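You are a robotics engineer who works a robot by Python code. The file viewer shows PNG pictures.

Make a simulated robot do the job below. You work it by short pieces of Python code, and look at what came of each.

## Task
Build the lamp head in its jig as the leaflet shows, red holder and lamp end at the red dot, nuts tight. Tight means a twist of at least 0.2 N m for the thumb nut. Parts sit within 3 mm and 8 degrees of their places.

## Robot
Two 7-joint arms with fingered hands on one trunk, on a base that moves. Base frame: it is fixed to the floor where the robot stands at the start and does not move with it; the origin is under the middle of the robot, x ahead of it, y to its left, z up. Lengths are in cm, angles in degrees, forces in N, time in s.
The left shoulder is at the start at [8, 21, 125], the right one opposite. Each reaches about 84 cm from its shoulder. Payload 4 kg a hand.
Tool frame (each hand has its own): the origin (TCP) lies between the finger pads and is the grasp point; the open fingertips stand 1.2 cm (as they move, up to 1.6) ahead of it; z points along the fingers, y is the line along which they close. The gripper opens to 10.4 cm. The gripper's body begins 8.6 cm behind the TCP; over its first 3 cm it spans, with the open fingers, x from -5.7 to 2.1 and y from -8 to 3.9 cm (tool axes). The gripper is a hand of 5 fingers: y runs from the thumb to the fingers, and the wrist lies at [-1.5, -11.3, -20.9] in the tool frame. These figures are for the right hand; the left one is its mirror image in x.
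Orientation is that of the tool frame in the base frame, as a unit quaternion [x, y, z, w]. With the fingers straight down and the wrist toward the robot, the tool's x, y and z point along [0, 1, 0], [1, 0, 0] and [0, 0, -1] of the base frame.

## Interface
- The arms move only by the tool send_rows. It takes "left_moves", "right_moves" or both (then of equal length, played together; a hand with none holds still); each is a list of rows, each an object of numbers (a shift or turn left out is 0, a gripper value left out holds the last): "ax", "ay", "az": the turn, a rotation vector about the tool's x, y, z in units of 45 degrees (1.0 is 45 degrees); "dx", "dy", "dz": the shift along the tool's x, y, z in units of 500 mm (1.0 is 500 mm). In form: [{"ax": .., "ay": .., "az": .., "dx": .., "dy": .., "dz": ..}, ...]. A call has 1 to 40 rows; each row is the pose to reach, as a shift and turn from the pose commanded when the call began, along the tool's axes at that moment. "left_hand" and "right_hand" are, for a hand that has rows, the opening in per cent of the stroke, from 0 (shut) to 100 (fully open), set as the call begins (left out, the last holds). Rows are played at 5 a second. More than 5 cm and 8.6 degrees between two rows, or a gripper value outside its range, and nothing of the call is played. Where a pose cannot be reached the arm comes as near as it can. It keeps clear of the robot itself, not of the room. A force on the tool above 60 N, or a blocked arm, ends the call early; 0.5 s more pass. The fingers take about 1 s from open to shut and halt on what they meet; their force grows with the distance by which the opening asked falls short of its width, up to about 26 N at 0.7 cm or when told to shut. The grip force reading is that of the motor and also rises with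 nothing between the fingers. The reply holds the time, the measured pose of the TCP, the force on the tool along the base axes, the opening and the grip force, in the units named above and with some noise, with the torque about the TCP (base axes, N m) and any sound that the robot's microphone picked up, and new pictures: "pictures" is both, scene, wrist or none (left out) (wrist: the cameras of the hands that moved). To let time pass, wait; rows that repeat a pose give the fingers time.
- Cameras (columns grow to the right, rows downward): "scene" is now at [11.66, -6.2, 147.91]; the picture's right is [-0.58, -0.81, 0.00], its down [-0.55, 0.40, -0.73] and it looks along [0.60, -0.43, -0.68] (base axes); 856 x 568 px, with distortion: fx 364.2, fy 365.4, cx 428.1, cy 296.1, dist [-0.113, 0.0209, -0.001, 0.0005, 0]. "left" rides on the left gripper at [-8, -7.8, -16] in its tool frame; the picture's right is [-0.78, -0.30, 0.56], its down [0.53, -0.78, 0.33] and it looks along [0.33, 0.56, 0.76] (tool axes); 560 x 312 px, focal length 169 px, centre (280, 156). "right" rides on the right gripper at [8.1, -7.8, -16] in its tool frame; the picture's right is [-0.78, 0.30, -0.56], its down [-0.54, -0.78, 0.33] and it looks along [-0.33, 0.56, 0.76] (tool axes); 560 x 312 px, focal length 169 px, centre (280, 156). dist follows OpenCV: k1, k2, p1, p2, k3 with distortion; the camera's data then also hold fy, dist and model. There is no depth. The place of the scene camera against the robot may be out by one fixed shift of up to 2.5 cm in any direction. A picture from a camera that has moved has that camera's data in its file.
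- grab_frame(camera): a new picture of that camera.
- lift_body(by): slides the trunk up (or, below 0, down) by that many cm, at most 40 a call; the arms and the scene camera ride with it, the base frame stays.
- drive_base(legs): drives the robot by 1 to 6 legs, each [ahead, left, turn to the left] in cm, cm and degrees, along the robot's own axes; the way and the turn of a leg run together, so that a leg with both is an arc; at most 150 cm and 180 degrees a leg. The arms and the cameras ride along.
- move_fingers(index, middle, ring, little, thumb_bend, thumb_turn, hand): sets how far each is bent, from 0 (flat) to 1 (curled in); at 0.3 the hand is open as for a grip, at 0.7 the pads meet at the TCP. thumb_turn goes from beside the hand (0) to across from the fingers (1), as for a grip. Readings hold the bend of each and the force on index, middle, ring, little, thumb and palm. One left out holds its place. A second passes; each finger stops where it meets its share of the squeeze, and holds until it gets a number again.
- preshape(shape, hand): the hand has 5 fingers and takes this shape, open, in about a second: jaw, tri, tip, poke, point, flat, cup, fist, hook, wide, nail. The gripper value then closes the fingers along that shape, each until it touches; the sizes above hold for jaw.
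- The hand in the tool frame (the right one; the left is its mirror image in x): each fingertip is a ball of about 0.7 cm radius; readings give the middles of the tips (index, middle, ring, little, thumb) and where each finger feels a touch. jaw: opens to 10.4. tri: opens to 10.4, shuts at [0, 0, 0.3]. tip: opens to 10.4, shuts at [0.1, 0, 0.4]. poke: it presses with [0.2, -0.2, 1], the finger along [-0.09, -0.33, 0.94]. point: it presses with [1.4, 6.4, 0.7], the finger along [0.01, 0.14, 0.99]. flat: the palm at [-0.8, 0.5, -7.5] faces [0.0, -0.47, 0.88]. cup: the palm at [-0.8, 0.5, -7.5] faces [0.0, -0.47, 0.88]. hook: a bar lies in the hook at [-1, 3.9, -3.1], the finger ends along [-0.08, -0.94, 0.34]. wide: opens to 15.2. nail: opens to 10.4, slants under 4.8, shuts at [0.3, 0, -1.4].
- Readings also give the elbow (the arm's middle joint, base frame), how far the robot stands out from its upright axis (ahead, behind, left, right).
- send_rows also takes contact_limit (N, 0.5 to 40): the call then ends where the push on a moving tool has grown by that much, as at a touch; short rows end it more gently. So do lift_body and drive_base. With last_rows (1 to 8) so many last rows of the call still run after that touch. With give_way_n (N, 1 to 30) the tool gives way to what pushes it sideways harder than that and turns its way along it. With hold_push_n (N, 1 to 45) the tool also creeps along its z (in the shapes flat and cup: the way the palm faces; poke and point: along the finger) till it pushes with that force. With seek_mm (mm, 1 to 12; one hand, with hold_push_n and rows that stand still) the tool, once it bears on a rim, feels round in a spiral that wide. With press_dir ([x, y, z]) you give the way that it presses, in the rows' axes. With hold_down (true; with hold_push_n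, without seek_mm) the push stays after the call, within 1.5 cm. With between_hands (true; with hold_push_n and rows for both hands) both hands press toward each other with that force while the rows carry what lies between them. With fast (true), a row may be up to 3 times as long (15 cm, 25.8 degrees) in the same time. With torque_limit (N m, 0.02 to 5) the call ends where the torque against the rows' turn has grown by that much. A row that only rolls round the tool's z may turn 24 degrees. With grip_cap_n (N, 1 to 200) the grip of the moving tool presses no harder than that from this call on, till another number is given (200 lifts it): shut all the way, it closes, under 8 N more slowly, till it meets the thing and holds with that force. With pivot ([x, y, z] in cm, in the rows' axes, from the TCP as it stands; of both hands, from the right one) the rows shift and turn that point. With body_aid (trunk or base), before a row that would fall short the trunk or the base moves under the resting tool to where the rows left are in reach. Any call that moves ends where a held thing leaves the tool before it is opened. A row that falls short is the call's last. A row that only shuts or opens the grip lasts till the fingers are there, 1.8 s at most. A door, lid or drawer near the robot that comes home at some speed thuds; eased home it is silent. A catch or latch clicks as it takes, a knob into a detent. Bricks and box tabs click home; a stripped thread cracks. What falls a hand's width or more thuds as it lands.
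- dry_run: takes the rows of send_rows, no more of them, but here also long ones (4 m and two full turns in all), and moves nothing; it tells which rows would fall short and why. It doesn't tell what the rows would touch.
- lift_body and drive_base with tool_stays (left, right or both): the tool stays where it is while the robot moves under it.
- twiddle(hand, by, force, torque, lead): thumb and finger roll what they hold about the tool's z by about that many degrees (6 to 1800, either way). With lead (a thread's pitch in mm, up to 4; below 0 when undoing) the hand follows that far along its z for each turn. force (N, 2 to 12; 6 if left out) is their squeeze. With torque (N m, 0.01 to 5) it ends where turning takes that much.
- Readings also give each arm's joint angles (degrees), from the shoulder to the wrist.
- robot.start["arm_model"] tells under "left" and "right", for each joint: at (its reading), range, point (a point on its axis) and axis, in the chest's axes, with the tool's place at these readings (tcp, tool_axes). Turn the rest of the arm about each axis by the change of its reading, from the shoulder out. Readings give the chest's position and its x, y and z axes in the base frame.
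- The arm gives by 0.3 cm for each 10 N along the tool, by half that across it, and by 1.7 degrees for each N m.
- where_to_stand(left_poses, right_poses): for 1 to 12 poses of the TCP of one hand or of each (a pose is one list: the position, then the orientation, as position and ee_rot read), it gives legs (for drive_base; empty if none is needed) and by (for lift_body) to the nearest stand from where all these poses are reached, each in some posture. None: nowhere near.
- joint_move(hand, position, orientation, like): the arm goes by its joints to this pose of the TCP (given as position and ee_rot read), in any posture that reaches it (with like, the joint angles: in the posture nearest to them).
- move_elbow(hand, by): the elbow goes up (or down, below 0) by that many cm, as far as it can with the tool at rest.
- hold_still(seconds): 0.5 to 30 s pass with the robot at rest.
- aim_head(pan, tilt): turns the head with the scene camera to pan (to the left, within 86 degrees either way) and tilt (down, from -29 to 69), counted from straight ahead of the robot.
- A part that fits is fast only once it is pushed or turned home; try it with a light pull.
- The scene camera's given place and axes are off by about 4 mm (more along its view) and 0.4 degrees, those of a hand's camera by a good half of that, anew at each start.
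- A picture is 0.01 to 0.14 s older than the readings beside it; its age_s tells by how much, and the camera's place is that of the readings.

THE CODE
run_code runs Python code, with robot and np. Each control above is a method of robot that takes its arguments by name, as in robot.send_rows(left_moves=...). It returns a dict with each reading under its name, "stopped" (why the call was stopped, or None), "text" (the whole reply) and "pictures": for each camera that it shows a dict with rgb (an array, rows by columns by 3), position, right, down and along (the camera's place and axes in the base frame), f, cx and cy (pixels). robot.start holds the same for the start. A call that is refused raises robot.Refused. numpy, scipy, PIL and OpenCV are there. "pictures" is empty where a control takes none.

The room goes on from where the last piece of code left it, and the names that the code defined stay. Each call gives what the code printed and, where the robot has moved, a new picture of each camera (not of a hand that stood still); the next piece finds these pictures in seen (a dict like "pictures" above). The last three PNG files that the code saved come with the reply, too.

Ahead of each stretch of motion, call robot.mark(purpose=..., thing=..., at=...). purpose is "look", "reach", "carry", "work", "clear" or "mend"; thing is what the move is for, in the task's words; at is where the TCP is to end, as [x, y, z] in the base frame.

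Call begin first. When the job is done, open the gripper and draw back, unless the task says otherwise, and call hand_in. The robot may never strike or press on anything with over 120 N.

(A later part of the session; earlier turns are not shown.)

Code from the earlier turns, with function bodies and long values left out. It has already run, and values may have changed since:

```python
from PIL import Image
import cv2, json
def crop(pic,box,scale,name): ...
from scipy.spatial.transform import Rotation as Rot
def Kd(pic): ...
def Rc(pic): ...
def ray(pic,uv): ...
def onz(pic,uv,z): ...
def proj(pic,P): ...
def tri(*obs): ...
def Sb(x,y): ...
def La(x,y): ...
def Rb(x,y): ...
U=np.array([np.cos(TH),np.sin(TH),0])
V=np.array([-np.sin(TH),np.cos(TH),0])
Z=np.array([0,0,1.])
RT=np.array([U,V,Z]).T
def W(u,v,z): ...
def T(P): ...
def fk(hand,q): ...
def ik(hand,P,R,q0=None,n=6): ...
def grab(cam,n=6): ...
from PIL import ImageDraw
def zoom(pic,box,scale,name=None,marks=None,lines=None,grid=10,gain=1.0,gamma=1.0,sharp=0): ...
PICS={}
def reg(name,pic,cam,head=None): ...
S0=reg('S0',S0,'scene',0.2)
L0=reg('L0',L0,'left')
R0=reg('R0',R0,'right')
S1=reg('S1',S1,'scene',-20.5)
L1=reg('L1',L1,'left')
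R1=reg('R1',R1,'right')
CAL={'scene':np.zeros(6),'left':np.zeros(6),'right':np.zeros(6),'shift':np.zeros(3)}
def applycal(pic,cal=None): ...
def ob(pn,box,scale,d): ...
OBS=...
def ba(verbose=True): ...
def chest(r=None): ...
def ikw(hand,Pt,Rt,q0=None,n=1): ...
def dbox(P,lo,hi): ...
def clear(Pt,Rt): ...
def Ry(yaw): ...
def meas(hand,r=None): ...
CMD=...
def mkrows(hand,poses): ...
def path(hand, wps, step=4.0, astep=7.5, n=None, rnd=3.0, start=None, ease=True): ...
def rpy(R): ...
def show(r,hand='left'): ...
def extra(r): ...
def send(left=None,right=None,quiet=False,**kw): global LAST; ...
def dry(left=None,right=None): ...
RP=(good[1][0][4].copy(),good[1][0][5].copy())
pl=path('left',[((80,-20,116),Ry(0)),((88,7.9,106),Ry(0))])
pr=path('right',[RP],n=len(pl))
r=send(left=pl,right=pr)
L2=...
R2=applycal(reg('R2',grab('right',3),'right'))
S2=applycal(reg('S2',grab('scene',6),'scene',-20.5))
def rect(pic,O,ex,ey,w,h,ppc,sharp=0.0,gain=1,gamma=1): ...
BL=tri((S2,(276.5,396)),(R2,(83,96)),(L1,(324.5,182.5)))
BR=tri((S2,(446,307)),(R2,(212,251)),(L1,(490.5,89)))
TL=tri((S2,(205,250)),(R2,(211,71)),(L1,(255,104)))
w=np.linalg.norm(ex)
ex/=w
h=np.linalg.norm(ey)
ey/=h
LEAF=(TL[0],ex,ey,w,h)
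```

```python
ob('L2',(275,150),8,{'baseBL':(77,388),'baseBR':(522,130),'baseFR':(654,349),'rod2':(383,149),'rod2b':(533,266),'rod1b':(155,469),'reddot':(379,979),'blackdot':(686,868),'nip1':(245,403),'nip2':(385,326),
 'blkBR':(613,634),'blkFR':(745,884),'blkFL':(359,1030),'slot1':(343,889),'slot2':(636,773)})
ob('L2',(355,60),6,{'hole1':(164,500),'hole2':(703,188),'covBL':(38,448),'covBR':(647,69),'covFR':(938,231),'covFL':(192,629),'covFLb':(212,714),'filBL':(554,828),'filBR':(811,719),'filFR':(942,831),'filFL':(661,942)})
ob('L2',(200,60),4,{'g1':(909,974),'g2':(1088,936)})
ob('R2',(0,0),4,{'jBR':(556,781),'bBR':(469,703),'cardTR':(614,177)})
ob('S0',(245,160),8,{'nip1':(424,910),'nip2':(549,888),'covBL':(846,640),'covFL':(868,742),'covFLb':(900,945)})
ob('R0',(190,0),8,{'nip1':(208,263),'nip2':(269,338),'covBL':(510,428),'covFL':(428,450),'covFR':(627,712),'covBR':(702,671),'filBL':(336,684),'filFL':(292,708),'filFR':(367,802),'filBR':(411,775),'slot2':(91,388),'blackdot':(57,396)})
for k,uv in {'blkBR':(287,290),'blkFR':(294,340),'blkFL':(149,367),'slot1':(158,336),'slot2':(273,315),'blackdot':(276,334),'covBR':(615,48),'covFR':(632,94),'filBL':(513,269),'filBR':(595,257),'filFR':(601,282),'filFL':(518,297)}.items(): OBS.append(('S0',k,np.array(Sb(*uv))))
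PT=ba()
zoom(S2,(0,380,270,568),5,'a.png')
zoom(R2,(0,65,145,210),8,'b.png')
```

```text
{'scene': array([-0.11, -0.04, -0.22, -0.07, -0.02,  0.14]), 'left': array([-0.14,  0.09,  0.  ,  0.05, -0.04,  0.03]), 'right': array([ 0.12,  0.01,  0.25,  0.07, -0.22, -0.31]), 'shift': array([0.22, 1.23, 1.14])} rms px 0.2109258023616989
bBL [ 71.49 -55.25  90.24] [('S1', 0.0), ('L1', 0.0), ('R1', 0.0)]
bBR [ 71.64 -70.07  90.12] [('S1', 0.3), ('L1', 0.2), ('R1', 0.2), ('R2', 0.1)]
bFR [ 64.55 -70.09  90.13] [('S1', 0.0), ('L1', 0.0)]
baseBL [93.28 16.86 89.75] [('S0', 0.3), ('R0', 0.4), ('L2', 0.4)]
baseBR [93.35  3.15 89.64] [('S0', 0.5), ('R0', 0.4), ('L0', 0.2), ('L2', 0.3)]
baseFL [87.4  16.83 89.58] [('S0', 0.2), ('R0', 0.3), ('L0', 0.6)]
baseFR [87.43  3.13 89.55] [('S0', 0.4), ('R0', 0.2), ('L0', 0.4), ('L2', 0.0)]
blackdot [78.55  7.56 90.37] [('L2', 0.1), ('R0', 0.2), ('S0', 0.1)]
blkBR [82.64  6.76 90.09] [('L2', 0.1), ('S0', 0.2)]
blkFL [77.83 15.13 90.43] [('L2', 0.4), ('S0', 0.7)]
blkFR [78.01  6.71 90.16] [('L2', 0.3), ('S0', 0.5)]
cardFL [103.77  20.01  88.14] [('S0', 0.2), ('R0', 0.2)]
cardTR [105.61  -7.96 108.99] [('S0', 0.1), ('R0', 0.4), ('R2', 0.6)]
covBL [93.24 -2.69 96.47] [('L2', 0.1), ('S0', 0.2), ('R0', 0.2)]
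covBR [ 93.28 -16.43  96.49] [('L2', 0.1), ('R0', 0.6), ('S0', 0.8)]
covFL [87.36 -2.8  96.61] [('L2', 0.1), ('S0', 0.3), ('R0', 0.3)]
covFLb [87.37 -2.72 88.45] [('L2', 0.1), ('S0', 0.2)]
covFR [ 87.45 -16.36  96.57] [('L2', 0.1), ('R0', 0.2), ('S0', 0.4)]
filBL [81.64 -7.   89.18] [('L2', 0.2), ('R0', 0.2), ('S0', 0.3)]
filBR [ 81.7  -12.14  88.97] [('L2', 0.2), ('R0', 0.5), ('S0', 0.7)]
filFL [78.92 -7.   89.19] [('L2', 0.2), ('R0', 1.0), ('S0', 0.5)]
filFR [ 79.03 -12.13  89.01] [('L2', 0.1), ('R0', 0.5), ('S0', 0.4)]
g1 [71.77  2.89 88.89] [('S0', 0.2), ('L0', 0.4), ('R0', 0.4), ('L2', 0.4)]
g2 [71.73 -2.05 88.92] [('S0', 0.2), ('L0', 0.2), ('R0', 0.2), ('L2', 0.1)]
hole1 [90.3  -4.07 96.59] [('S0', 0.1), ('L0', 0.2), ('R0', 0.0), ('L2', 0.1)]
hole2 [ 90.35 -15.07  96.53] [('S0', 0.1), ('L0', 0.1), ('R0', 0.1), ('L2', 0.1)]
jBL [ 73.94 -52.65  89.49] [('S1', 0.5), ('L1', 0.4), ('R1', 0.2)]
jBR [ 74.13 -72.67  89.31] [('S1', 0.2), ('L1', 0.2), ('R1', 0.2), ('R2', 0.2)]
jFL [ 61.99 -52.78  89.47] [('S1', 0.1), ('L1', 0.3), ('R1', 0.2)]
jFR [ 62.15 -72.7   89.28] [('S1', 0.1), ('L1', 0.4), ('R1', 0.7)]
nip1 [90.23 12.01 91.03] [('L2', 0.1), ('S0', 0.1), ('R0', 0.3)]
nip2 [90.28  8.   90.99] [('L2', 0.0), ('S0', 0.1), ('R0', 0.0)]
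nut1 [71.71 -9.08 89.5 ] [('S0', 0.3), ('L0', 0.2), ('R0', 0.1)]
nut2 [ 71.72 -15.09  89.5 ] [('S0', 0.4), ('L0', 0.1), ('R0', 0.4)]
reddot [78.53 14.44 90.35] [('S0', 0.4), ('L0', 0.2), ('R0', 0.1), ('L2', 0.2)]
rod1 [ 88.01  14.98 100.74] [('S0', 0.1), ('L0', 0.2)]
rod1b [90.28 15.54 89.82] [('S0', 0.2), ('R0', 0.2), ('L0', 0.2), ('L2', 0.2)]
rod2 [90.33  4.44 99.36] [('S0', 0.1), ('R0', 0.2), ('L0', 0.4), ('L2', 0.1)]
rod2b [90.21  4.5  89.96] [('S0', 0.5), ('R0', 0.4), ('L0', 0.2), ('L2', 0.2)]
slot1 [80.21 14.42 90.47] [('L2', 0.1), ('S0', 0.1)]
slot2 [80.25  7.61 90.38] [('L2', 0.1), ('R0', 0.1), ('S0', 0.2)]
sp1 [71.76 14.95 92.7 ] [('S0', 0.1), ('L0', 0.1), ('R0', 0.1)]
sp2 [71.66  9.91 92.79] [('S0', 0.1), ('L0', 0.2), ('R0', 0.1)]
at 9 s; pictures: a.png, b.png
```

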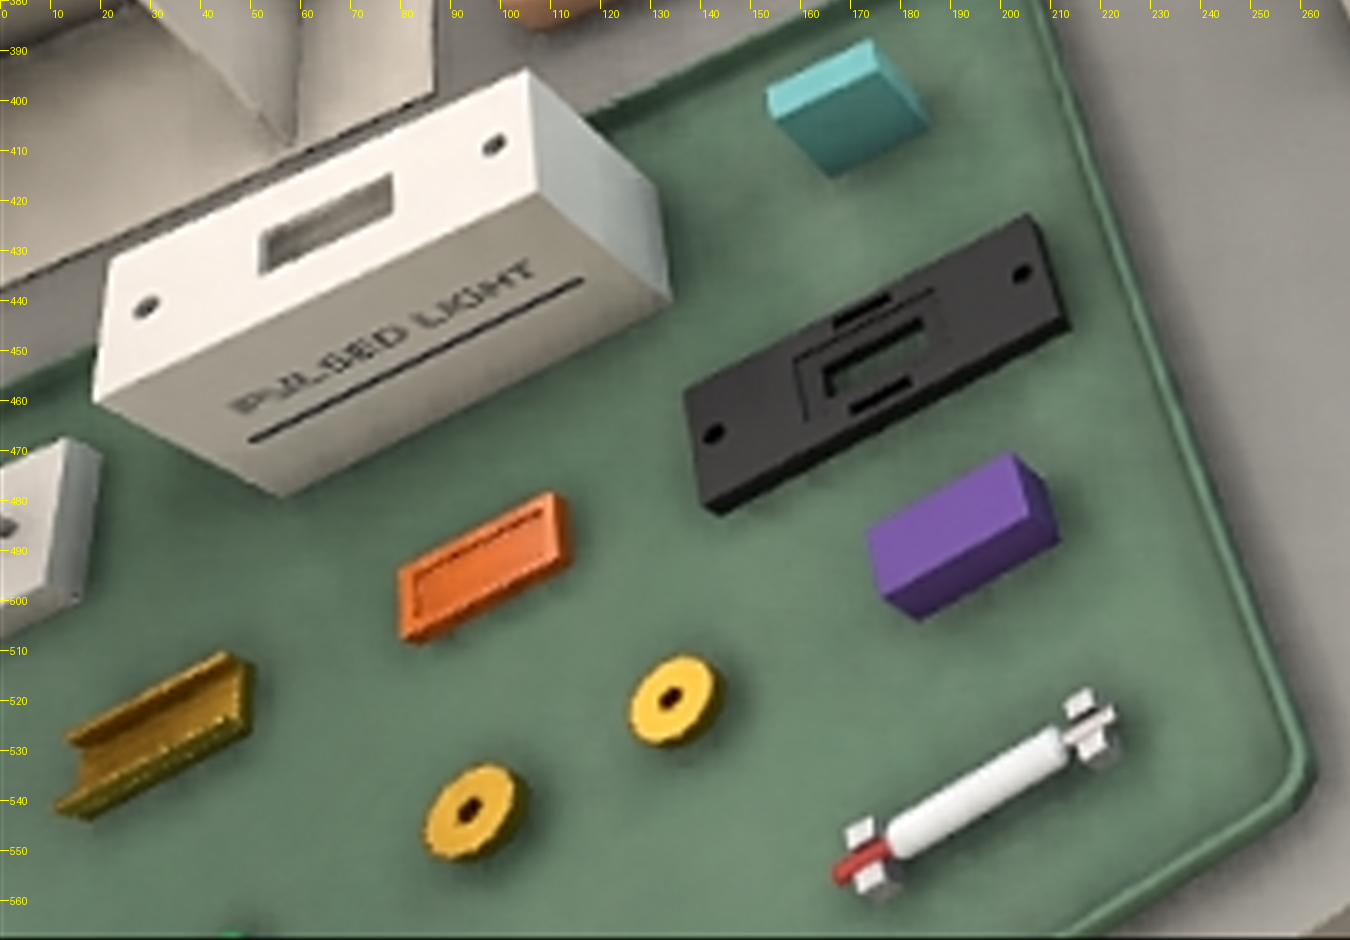

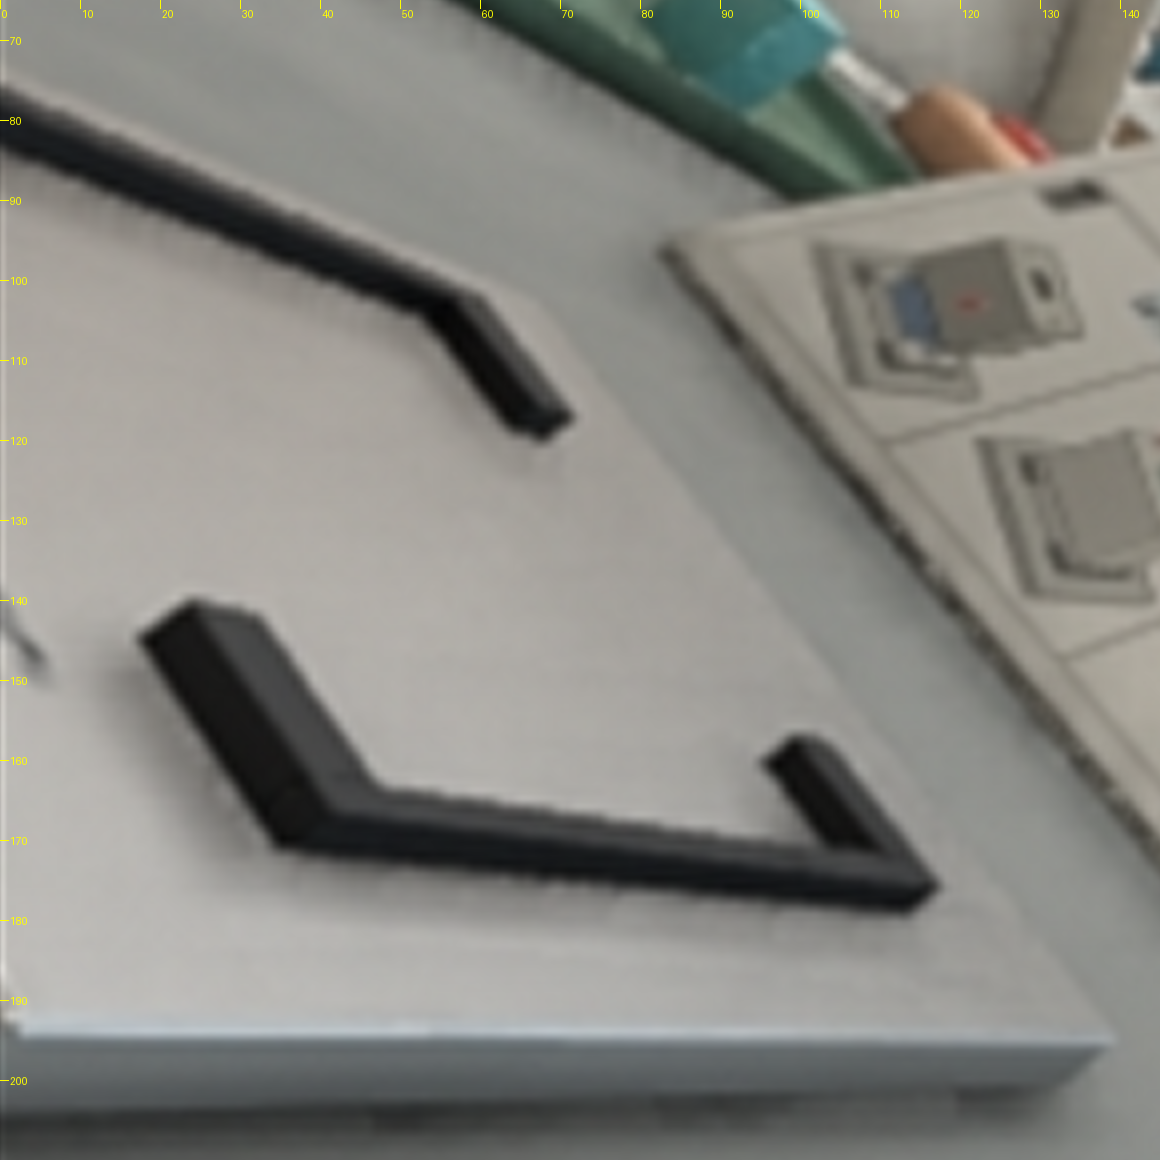

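```python
robot.mark(purpose='reach',thing='base plate with rods',at=list(W(90.3,8.4,90.2)))
r=robot.preshape(shape='tri',hand='left');LAST=r
print(r['left_fingertips'],r['left_bend'],r['left_grip_width']);show(r);extra(r)
L3=applycal(reg('L3',grab('left',3),'left'))
def top(pic,z,u0,u1,v0,v1,ppc=40,name=None,lines=(),**k):
    a=rect(pic,W(u1,v1,z),-V,-U,v1-v0,u1-u0,ppc,**k);im=Image.fromarray(a);d=ImageDraw.Draw(im)
    f=lambda u,v:((v1-v)*ppc,(u1-u)*ppc)
    for u in range(int(np.ceil(u0)),int(np.floor(u1))+1):
        d.line([(0,f(u,0)[1]),(10,f(u,0)[1])],fill=(255,255,0));d.text((12,f(u,0)[1]-5),str(u),fill=(255,255,0))
    for v in range(int(np.ceil(v0)),int(np.floor(v1))+1):
        d.line([(f(0,v)[0],0),(f(0,v)[0],10)],fill=(255,255,0));d.text((f(0,v)[0]+2,10),str(v),fill=(255,255,0))
    for L in lines: d.line([f(q[0],q[1]) for q in L],fill=(255,0,255))
    if name: im.save(name)
    return im
def stack(ims,name,horiz=False):
    if horiz:
        out=Image.new('RGB',(sum(i.width for i in ims),max(i.height for i in ims)));x=0
        for i in ims: out.paste(i,(x,0));x+=i.width
    else:
        out=Image.new('RGB',(max(i.width for i in ims),sum(i.height for i in ims)));y=0
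        for i in ims: out.paste(i,(0,y));y+=i.height
    out.save(name)
stack([top(L3,89.65,85,101,0,21,35),top(S0,89.65,85,101,0,21,35)],'a.png',True)
```

```text
[[-0.89, 5.84, 0.27], [0.9, 5.86, 0.43], [2.53, -0.75, -5.34], [3.61, -0.91, -5.69], [-0.04, -5.88, 0.21]] [0.31, 0.3, 0.94, 0.93, 0.3, 0.97] 10.22
left t 9.5 stop: None | P [ 87.78   7.85 106.05] rot [-0.07 -0.09 -0.09] dCmd [-0.22 -0.05  0.05] F [0.01 0.85 0.  ] Tq [-0.02  0.02  0.  ] w 10.22 gf 0.0 ff [0.0, 0.0, 0.1, 0.0, 0.1, 0.1]
at 10 s; pictures: scene, a.png
```

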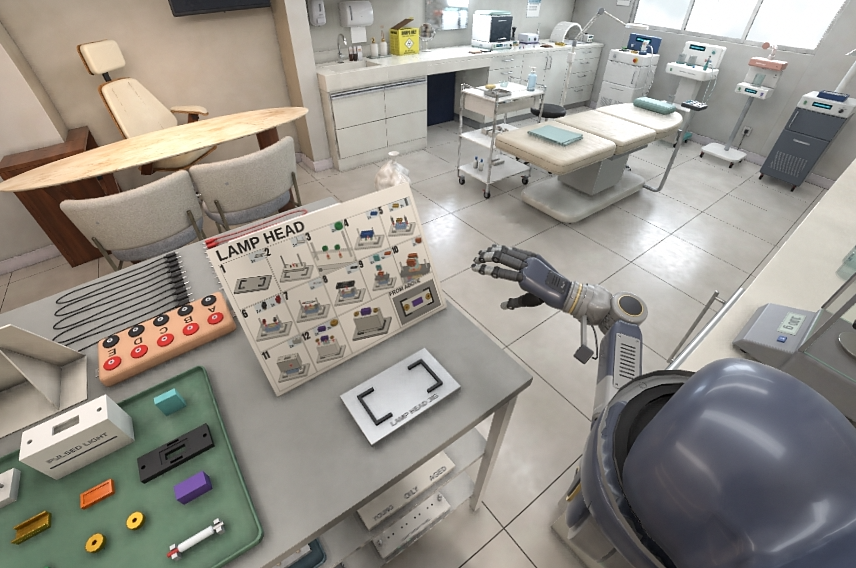

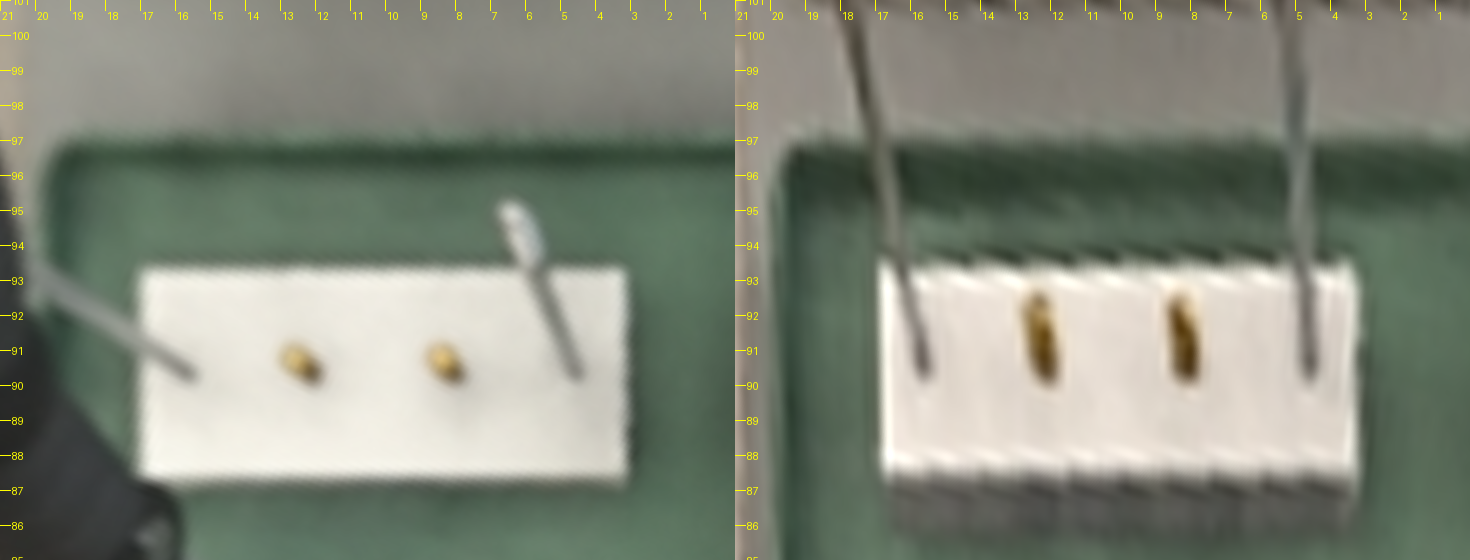

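```python
pl=path('left',[((90.5,8.45,102),None),((90.5,8.45,92.3),None)],step=3)
r=send(left=pl,left_hand=76);print(r['left_fingertips'])
L4=applycal(reg('L4',grab('left',3),'left'))
def tips(r=None,hand='left'):
    r=r or LAST;P,R=meas(hand,r);return P+np.array(r[hand+'_fingertips'])@R.T
def rectl(cu,cv,z,du,dv,yaw=0):
    c,s=np.cos(np.radians(yaw)),np.sin(np.radians(yaw))
    return np.array([W(cu+c*a*du/2-s*b*dv/2,cv+s*a*du/2+c*b*dv/2,z) for a,b in((1,1),(1,-1),(-1,-1),(-1,1),(1,1))])
print(tips())
zoom(L4,(200,100,400,280),6,'a.png',marks=[W(*t) for t in tips()[[0,1,4]]]+[PT['nip1'],PT['nip2'],PT['rod2']],lines=[rectl(90.33,10.0,89.65,5.8,13.6)])
```

```text
left t 11.3 stop: None | P [90.42  8.57 92.33] rot [-0.07 -0.09 -0.25] dCmd [-0.08  0.12  0.03] F [0.82 0.08 0.5 ] Tq [-0.01  0.03 -0.04] w 7.96 gf 0.1 ff [0.0, 0.1, 0.1, 0.0, 0.0, 0.0]
   > left joints allow a turn about the tool's z of: [10.0, -80.0]
[[-0.87, 4.75, 0.48], [0.82, 4.66, 0.45], [2.47, -0.74, -5.47], [3.62, -0.75, -6.2], [-0.03, -4.75, 0.27]]
[[95.17  7.68 91.86]
 [95.09  9.37 91.89]
 [89.68 11.05 97.8 ]
 [89.68 12.2  98.52]
 [85.67  8.56 92.05]]
at 11 s; pictures: scene, left, a.png
```

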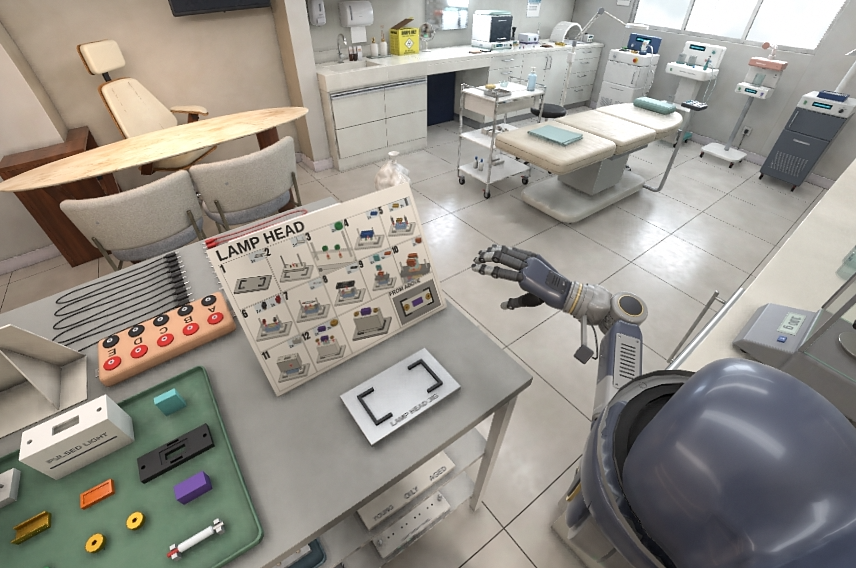

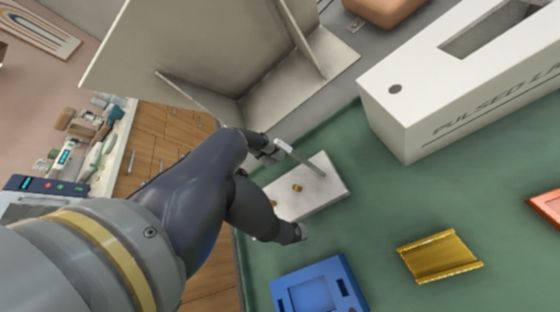

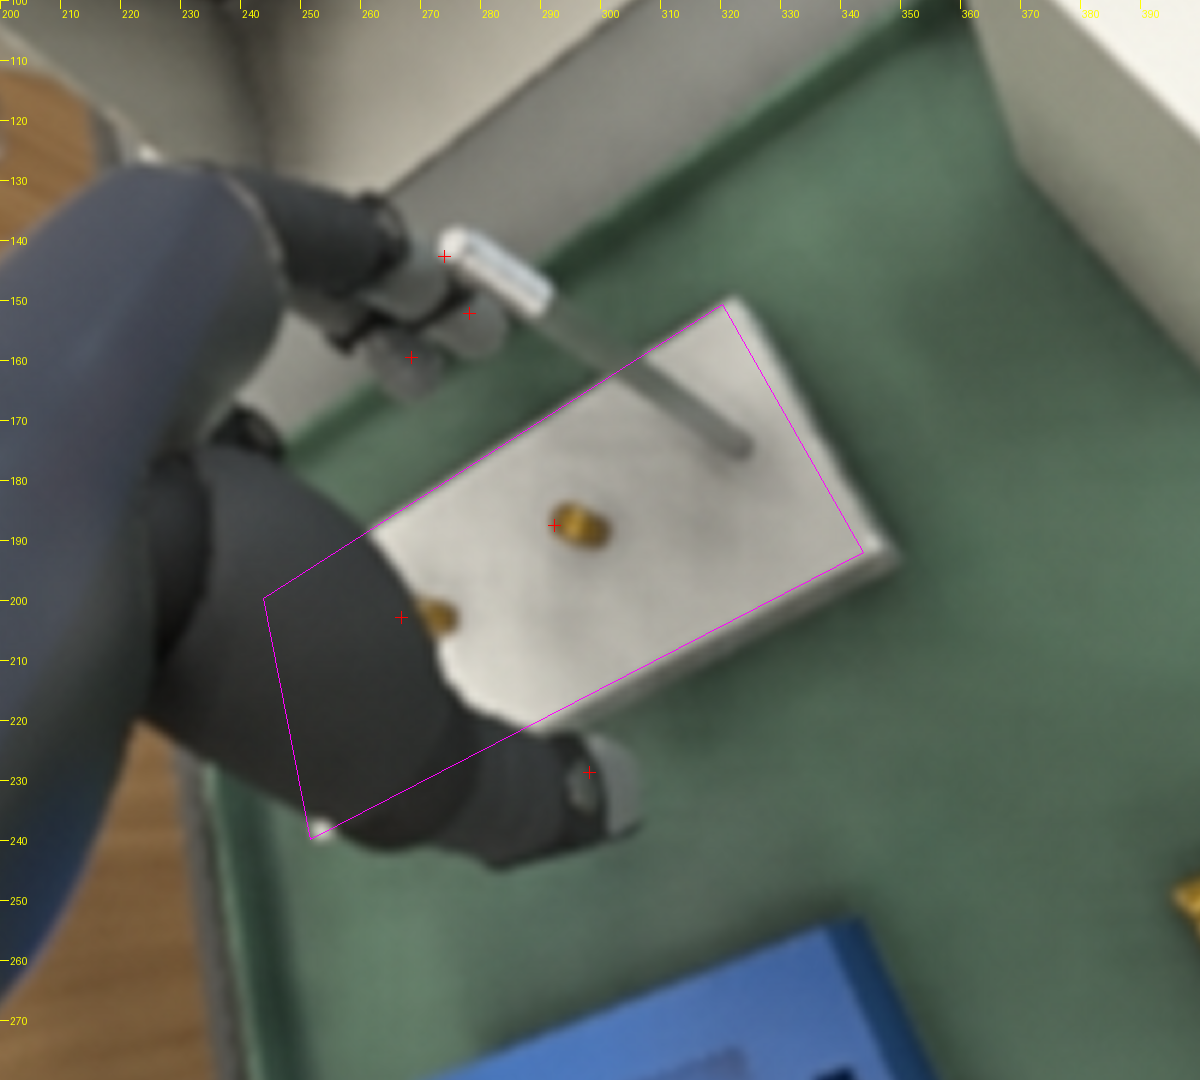

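```python
P,R=meas('left');print('cam in tool',R.T@(T(L4['raw']['position'])-P), R.T@RT.T@Rc(L4['raw']))
g=robot.grab_frame(camera='left');print(g['text'],g['taken'],{k:v for k,v in g['pictures']['left'].items() if k!='rgb'})
print(L4['raw'],seen['left']['position'],seen['left']['along'])
print('L2',L2['raw'],'\nL3',L3['raw'])
zoom(L4,(260,130,400,250),9,'a.png')
zoom(L4,(340,20,560,312),4,'b.png',marks=[PT[k] for k in('hole1','covBL','covFL','covFLb','filBL','blkBR','slot2')])
```

```text
cam in tool [ -8.33  -7.95 -16.01] [[-0.78  0.53  0.33]
 [-0.3  -0.78  0.55]
 [ 0.56  0.33  0.76]]
taken  {'position': array([ 77.69, -27.5 , 108.34]), 'right': array([-0.54, -0.63, -0.56]), 'down': array([-0.55,  0.77, -0.33]), 'along': array([ 0.64,  0.12, -0.76]), 'f': 169.3, 'cx': 280.0, 'cy': 156.0, 'age_s': 0.041}
{'position': array([ 77.69, -27.5 , 108.34]), 'right': array([-0.54, -0.63, -0.56]), 'down': array([-0.55,  0.77, -0.33]), 'along': array([ 0.64,  0.12, -0.76])} [ 77.69 -27.5  108.34] [ 0.64  0.12 -0.76]
L2 {'position': array([ 75.22, -27.04, 122.06]), 'right': array([-0.54, -0.63, -0.56]), 'down': array([-0.55,  0.77, -0.33]), 'along': array([ 0.64,  0.13, -0.76])} 
L3 {'position': array([ 75.23, -27.05, 122.05]), 'right': array([-0.54, -0.63, -0.56]), 'down': array([-0.55,  0.77, -0.33]), 'along': array([ 0.64,  0.13, -0.76])}
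at 11 s; pictures: a.png, b.png
```

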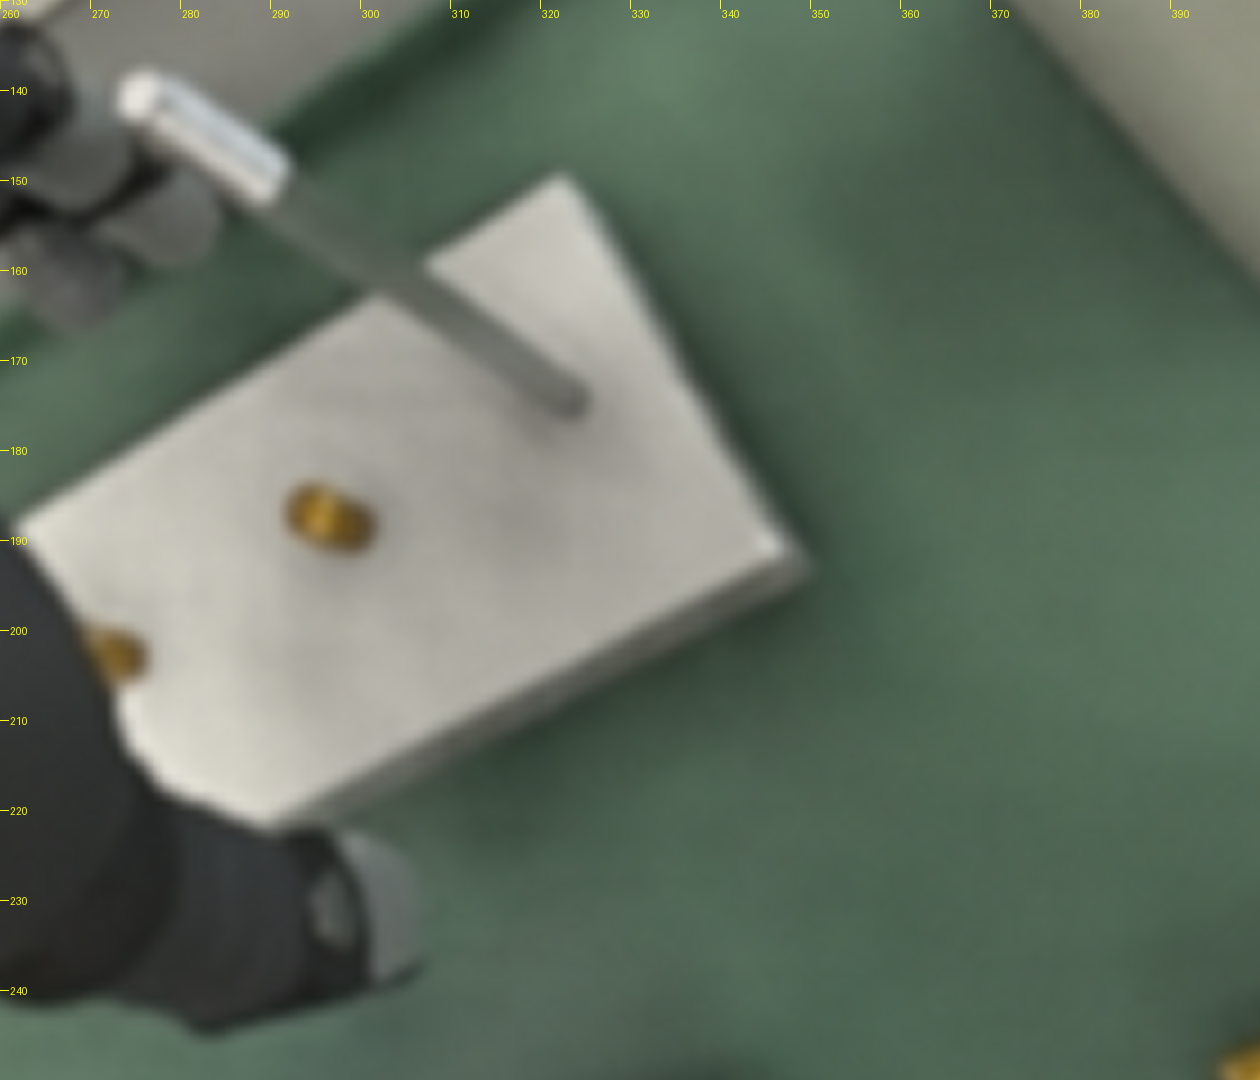

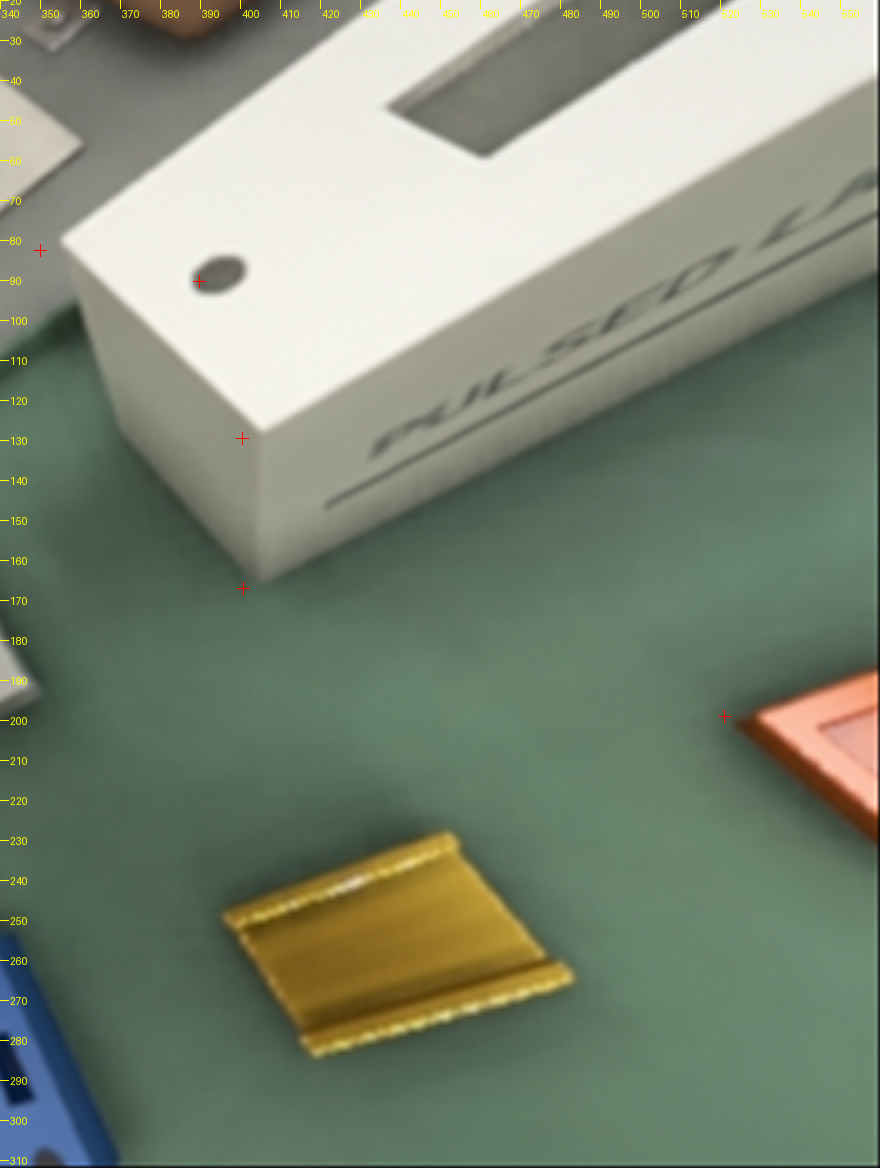

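```python
def cit(pic,pos,q):
    R=Rot.from_quat(q).as_matrix();return R.T@(pic['raw']['position']-np.array(pos)),Rot.from_matrix(R.T@Rc(pic['raw'])).as_rotvec(degrees=True)
print('L0',cit(L0,[49.19,-5.29,121.08],[.707,.707,0,-.002]))
print('L1',cit(L1,[52.02,-67.05,121.03],[.82,.572,0,-.002]))
print('L2',cit(L2,[85.28,-22.19,106.06],[.818,.575,.001,0]))
print('L4',cit(L4,LAST['left_position'],LAST['left_ee_rot']))
print('R0',cit(R0,[34.22,-48.99,120.72],[.707,.707,0,-.001]))
print('R1',cit(R1,[22.76,-102.93,120.76],[.821,.571,.001,-.002]))
print('R2',cit(R2,[36.49,-104.09,103.35],[.523,.689,.305,.399]))
print(LAST['text'])
for n in ('S1','S2'): print(PICS[n]['raw'])
print(seen['scene']['position'],seen['scene']['along'])
```

```text
L0 (array([ -8.01,  -7.87, -15.95]), array([ -38.57,  -38.51, -143.78]))
L1 (array([ -8.19,  -7.9 , -16.04]), array([ -38.62,  -38.53, -143.58]))
L2 (array([ -7.94,  -7.81, -16.02]), array([ -38.6 ,  -38.48, -143.64]))
L4 (array([ -8.33,  -7.95, -16.01]), array([ -38.58,  -38.42, -143.69]))
R0 (array([  8.1 ,  -7.66, -16.02]), array([-38.58,  38.35, 143.65]))
R1 (array([  8.26,  -7.8 , -15.91]), array([-38.71,  38.44, 143.57]))
R2 (array([  8.09,  -7.85, -15.97]), array([-38.6 ,  38.66, 143.64]))
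t: 11.3
left_position: [88.02, -22.41, 92.33]
left_ee_rot: [0.819, 0.574, 0.0, 0.001]
left_ft_force: [0.8, -0.2, 0.5]
left_ft_torque: [0.0, 0.03, -0.04]
left_grip_width: 7.96
left_grip_force: 0.1
left_shape: tri
left_bend: [0.39, 0.4, 0.95, 0.96, 0.39, 0.99]
left_finger forces: [0.0, 0.1, 0.1, 0.0, 0.0, 0.0]
left_fingertips: [[-0.87, 4.75, 0.48], [0.82, 4.66, 0.45], [2.47, -0.74, -5.47], [3.62, -0.75, -6.2], [-0.03, -4.75, 0.27]]
left_joint angles: [43.5, 70.5, -57.2, 27.7, 67.8, -52.2, -25.6]
left_elbow: [47.62, -15.57, 113.78]
right_position: [36.53, -104.07, 103.34]
right_ee_rot: [0.523, 0.689, 0.305, 0.399]
right_ft_force: [-0.3, 0.7, 0.0]
right_ft_torque: [-0.02, -0.04, 0.02]
right_grip_width: 10.35
right_grip_force: 0.1
right_shape: jaw
right_bend: [0.3, 0.3, 0.3, 0.3, 0.3, 0.97]
right_finger forces: [0.0, 0.1, 0.1, 0.0, 0.1, 0.0]
right_fingertips: [[0.58, 5.71, 0.29], [-1.15, 5.9, 0.4], [-2.77, 5.9, -0.04], [-4.29, 5.7, -1.94], [-0.01, -5.92, 0.22]]
right_joint angles: [77.2, 29.0, -22.2, 72.1, 106.3, -84.7, -94.8]
right_elbow: [5.45, -80.44, 97.88]
left joints allow a turn about the tool's z of: [10.0, -80.0]
trunk travel left (down, up): [-62.5, 21.5]
robot x, y, heading: [7.88, -45.44, -20.5]
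stands out: [74.7, 27.0, 55.3, 62.9]
chest position: [7.95, -45.17, 125.04]
chest axes: [[0.9378, -0.3471, -0.0025], [0.3471, 0.9378, -0.0001], [0.0024, -0.0008, 1.0]]
head pan, tilt: [-35.6, 42.7]
{'position': array([ 16.48, -54.97, 147.91]), 'right': array([-0.83, -0.56, -0.  ]), 'down': array([-0.38,  0.56, -0.73]), 'along': array([ 0.41, -0.61, -0.68])}
{'position': array([ 16.57, -54.67, 147.9 ]), 'right': array([-0.83, -0.56,  0.  ]), 'down': array([-0.38,  0.56, -0.73]), 'along': array([ 0.41, -0.61, -0.68])}
[ 16.6  -54.68 147.9 ] [ 0.41 -0.61 -0.68]
at 11 s; pictures: none, as the robot has not moved
```

```python
P3=T([85.28,-22.19,106.06]);R3=RT.T@Rot.from_quat([.818,.575,.001,0]).as_matrix()
t3=P3+np.array([[-0.89,5.84,0.27],[0.9,5.86,0.43],[-0.04,-5.88,0.21]])@R3.T
def ball(pic,c,rad=0.7):
    c=np.array(c);d=c-pic['position'];d/=np.linalg.norm(d);a=np.cross(d,Z);a/=np.linalg.norm(a);b=np.cross(d,a)
    return np.array([c+rad*(np.cos(t)*a+np.sin(t)*b) for t in np.linspace(0,2*np.pi,25)])
i1=zoom(L3,(245,125,305,185),10,lines=[ball(L3,W(*t)) for t in t3],gamma=.7)
i2=zoom(L4,(245,125,305,185),10,lines=[ball(L4,W(*t)) for t in tips()[[0,1,4]]],gamma=.7)
stack([i1,i2],'a.png',True)
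print(np.abs(L4['rgb'].astype(int)-seen['left']['rgb']).mean())
# FK from the joint readings
for nm,q,cp,ca in [('L2',[52.3,80.3,-59.8,46.0,69.2,-67.5,-12.6],[7.92,-45.16,125.04],[[0.9378,-0.3471,-0.0023],[0.3471,0.9378,-0.0001],[0.0022,-0.0007,1.0]]),('L4',LAST['left_joint angles'],LAST['chest position'],LAST['chest axes'])]:
    p_,R_,_=fk('left',q);print(nm,T(np.array(ca).T@p_+cp))
```

```text
3.683934294871795
L2 [ 87.53   8.06 106.15]
L4 [90.14  8.58 92.5 ]
at 11 s; pictures: a.png
```

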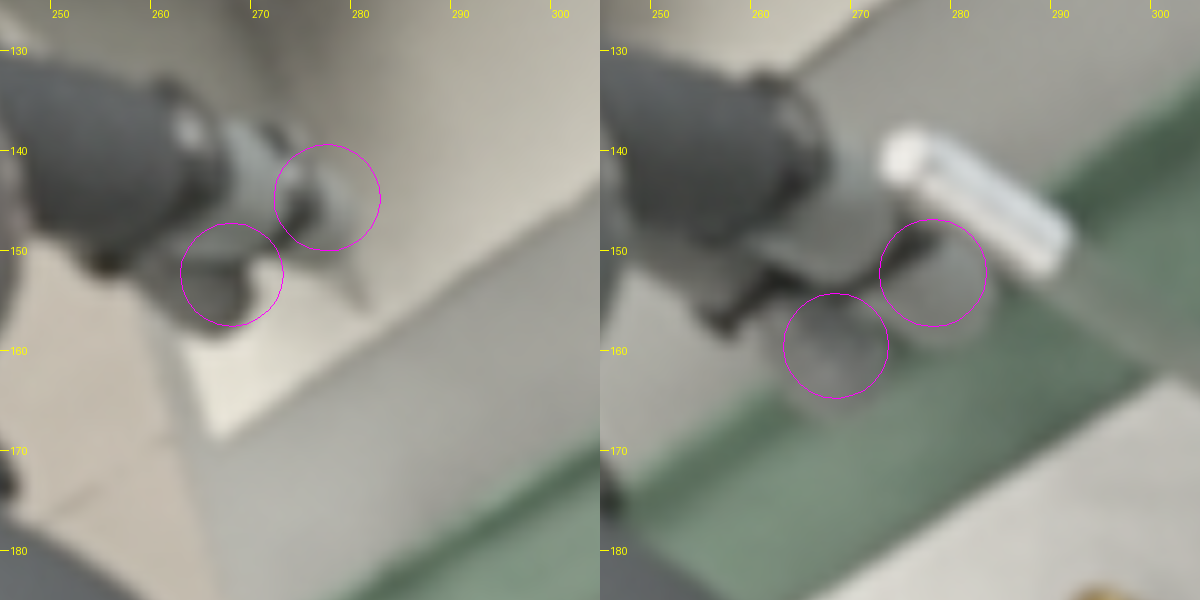

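```python
r=robot.hold_still(seconds=0.5);LAST=r;show(r);extra(r);print(r['left_joint angles'],r['chest position'])
L5=applycal(reg('L5',grab('left',3),'left'))
print('L5',cit(L5,LAST['left_position'],LAST['left_ee_rot']),T(L5['raw']['position']),T(L4['raw']['position']))
a=cv2.cvtColor(L4['rgb'],cv2.COLOR_RGB2GRAY).astype(np.float32);b=cv2.cvtColor(L5['rgb'],cv2.COLOR_RGB2GRAY).astype(np.float32)
print(cv2.phaseCorrelate(a[60:188,340:468],b[60:188,340:468],cv2.createHanningWindow((128,128),cv2.CV_32F)))
```

```text
left t 11.8 stop: None | P [90.43  8.56 92.37] rot [-0.07 -0.09 -0.09] dCmd [-0.07  0.11  0.07] F [-0.85 -0.3  -0.2 ] Tq [-0.02 -0.04  0.  ] w 7.96 gf 0.1 ff [0.0, 0.0, 0.0, 0.0, 0.1, 0.0]
   > left_mean force: [-0.29, 0.03, -0.29]
   > right_mean force: [0.17, -0.03, -0.26]
[43.6, 70.5, -57.2, 27.8, 67.7, -52.2, -25.5] [7.94, -45.17, 125.04]
L5 (array([ -8.31,  -7.97, -16.  ]), array([ -38.56,  -38.49, -143.54])) [ 82.42   0.28 108.37] [ 82.41   0.3  108.34]
((0.08584236311313731, 0.4958108805177943), 0.9151587346568704)
at 12 s; pictures: scene
```

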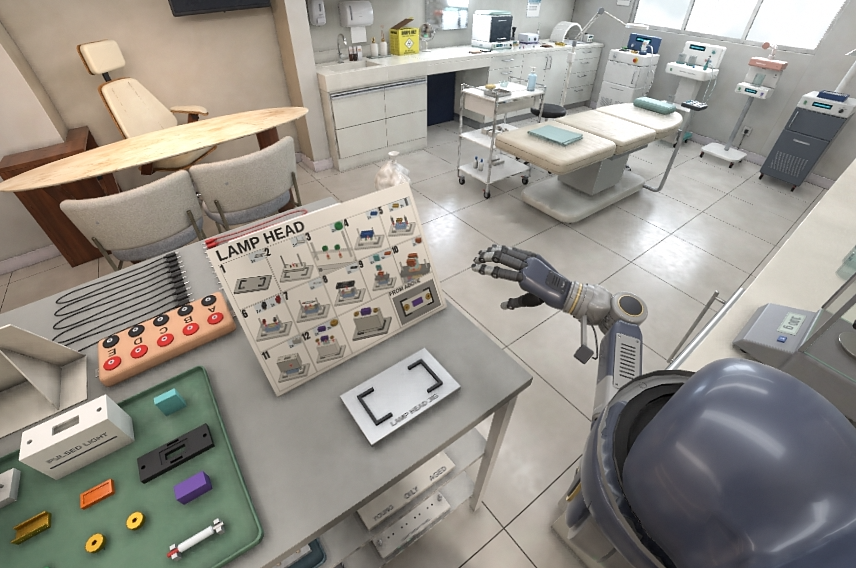

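```python
ob('L4',(260,130),9,{'baseBR':(563,170),'baseFR':(787,548),'rod2':(140,99),'rod2b':(568,398),'nip2':(313,513)})
ob('L4',(340,20),4,{'hole1':(219,274),'covBL':(59,239),'covFL':(263,432),'covFLb':(264,581),'filBL':(753,716)})
TC={'L0':([49.19,-5.29,121.08]),'L1':([52.02,-67.05,121.03]),'L2':([85.28,-22.19,106.06]),'L3':([85.28,-22.19,106.06]),'L4':[88.02,-22.41,92.33],'L5':LAST['left_position'],'R0':[34.22,-48.99,120.72],'R1':[22.76,-102.93,120.76],'R2':[36.51,-104.08,103.35]}
MR={'left':Rot.from_rotvec([-38.59,-38.49,-143.65],degrees=True).as_matrix(),'right':Rot.from_rotvec([-38.63,38.48,143.62],degrees=True).as_matrix()}
MP={'left':np.array([-8.0,-7.8,-16]),'right':np.array([8.1,-7.8,-16])}
for n in TC: PICS[n]['given']=PICS[n]['raw']['position'].copy();PICS[n]['tcp']=np.array(TC[n],float)
def setpose(mode):
    for n,pic in PICS.items():
        if 'tcp' not in pic: continue
        Rt=Rc(pic['raw'])@MR[pic['cam']].T
        pic['raw']['position']=pic['given'].copy() if mode=='given' else pic['tcp']+Rt@MP[pic['cam']]
def rms():
    e={}
    for pn,k,uv in OBS:
        if k in PT: e.setdefault(pn,[]).append(np.linalg.norm(proj(PICS[pn],PT[k])[0]-uv))
    return {k:round(float(np.sqrt(np.mean(np.square(v)))),2) for k,v in e.items()}
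for mode in ('given','tcp'):
    setpose(mode);PT=ba(False);print(mode,rms(),CAL)
    for k in ('baseBR','baseFR','nip2','rod2','covFLb','jBL','jBR','jFL','jFR'): print('  ',k,T(PT[k]))
```

```text
given {'S0': 0.4, 'L0': 0.33, 'R0': 0.36, 'S1': 0.25, 'L1': 0.33, 'R1': 0.35, 'L2': 0.33, 'R2': 0.4, 'L4': 0.33} {'scene': array([-0.1 , -0.06, -0.18,  0.05,  0.13, -0.53]), 'left': array([-0.31,  0.04,  0.19, -0.11,  0.8 , -0.62]), 'right': array([ 0.43, -0.1 ,  0.36,  0.02, -0.06, -0.79]), 'shift': array([0.46, 0.95, 1.1 ])}
   baseBR [93.18  2.76 89.81]
   baseFR [87.39  2.71 89.66]
   nip2 [90.14  7.56 91.04]
   rod2 [90.26  4.22 99.46]
   covFLb [87.29 -3.19 88.79]
   jBL [ 73.78 -53.25  89.65]
   jBR [ 74.05 -73.15  89.73]
   jFL [ 61.9  -53.45  89.68]
   jFR [ 62.14 -73.26  89.76]
tcp {'S0': 0.38, 'L0': 0.34, 'R0': 0.36, 'S1': 0.31, 'L1': 0.34, 'R1': 0.36, 'L2': 0.32, 'R2': 0.26, 'L4': 0.27} {'scene': array([-0.13, -0.01, -0.23,  0.11,  0.11,  0.58]), 'left': array([ 0.08,  0.28, -0.16,  0.16, -0.34,  0.27]), 'right': array([-0.04,  0.17, -0.05,  0.01, -0.26, -0.01]), 'shift': array([-0.05,  1.63,  0.85])}
   baseBR [93.15  3.12 89.72]
   baseFR [87.29  3.13 89.57]
   nip2 [90.08  7.94 91.09]
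   rod2 [90.03  4.38 99.59]
   covFLb [87.16 -2.8  88.53]
   jBL [ 73.92 -52.38  89.36]
   jBR [ 74.1  -72.48  88.94]
   jFL [ 61.93 -52.44  89.33]
   jFR [ 62.05 -72.45  88.86]
at 12 s; pictures: none, as the robot has not moved
```

```python
def line(hand,P,R=None,step=0.5):
    P0,R0_=CMD[hand];R=R0_ if R is None else R;P=np.array(P,float)
    rv=Rot.from_matrix(R0_.T@R).as_rotvec();n=max(1,int(np.ceil(max(np.linalg.norm(P-P0)/step,np.degrees(np.linalg.norm(rv))/6))))
    return [(P0+(P-P0)*i/n,R0_@Rot.from_rotvec(rv*i/n).as_matrix()) for i in range(1,n+1)]
rows=[(np.array([90.32,8.3,z]),Ry(0)) for z in (91.4,90.7,90.3,90.0,89.75,89.5,89.25)]
r=send(left=rows,contact_limit=2.5);print(tips())
```

```text
left t 14.3 stop: stopped in row 7 (left hand): the force on the tool changed by as much as was asked; the commanded pose now lies on the row's line, as far along as the tool got | P [90.2   8.37 89.68] rot [ 0.09 -0.07 -0.09] dCmd [0. 0. 0.] F [-0.11  0.6   0.6 ] Tq [ 0.04 -0.02  0.02] w 8.0 gf 0.1 ff [0.0, 0.4, 0.1, 0.0, 0.1, 0.0]
   > left_touch: [-, [1.19, 4.72, 1.19], -, -, -]
   > left joints allow a turn about the tool's z of: [10.0, -80.0]
   > stopped in row 7 (left hand): the force on the tool changed by as much as was asked; the commanded pose now lies on the row's line, as far along as the tool got
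[[94.95  7.49 89.2 ]
 [94.93  9.15 89.25]
 [89.46 10.83 95.15]
 [89.45 11.98 95.89]
 [85.45  8.34 89.4 ]]
at 14 s; pictures: scene, left
```

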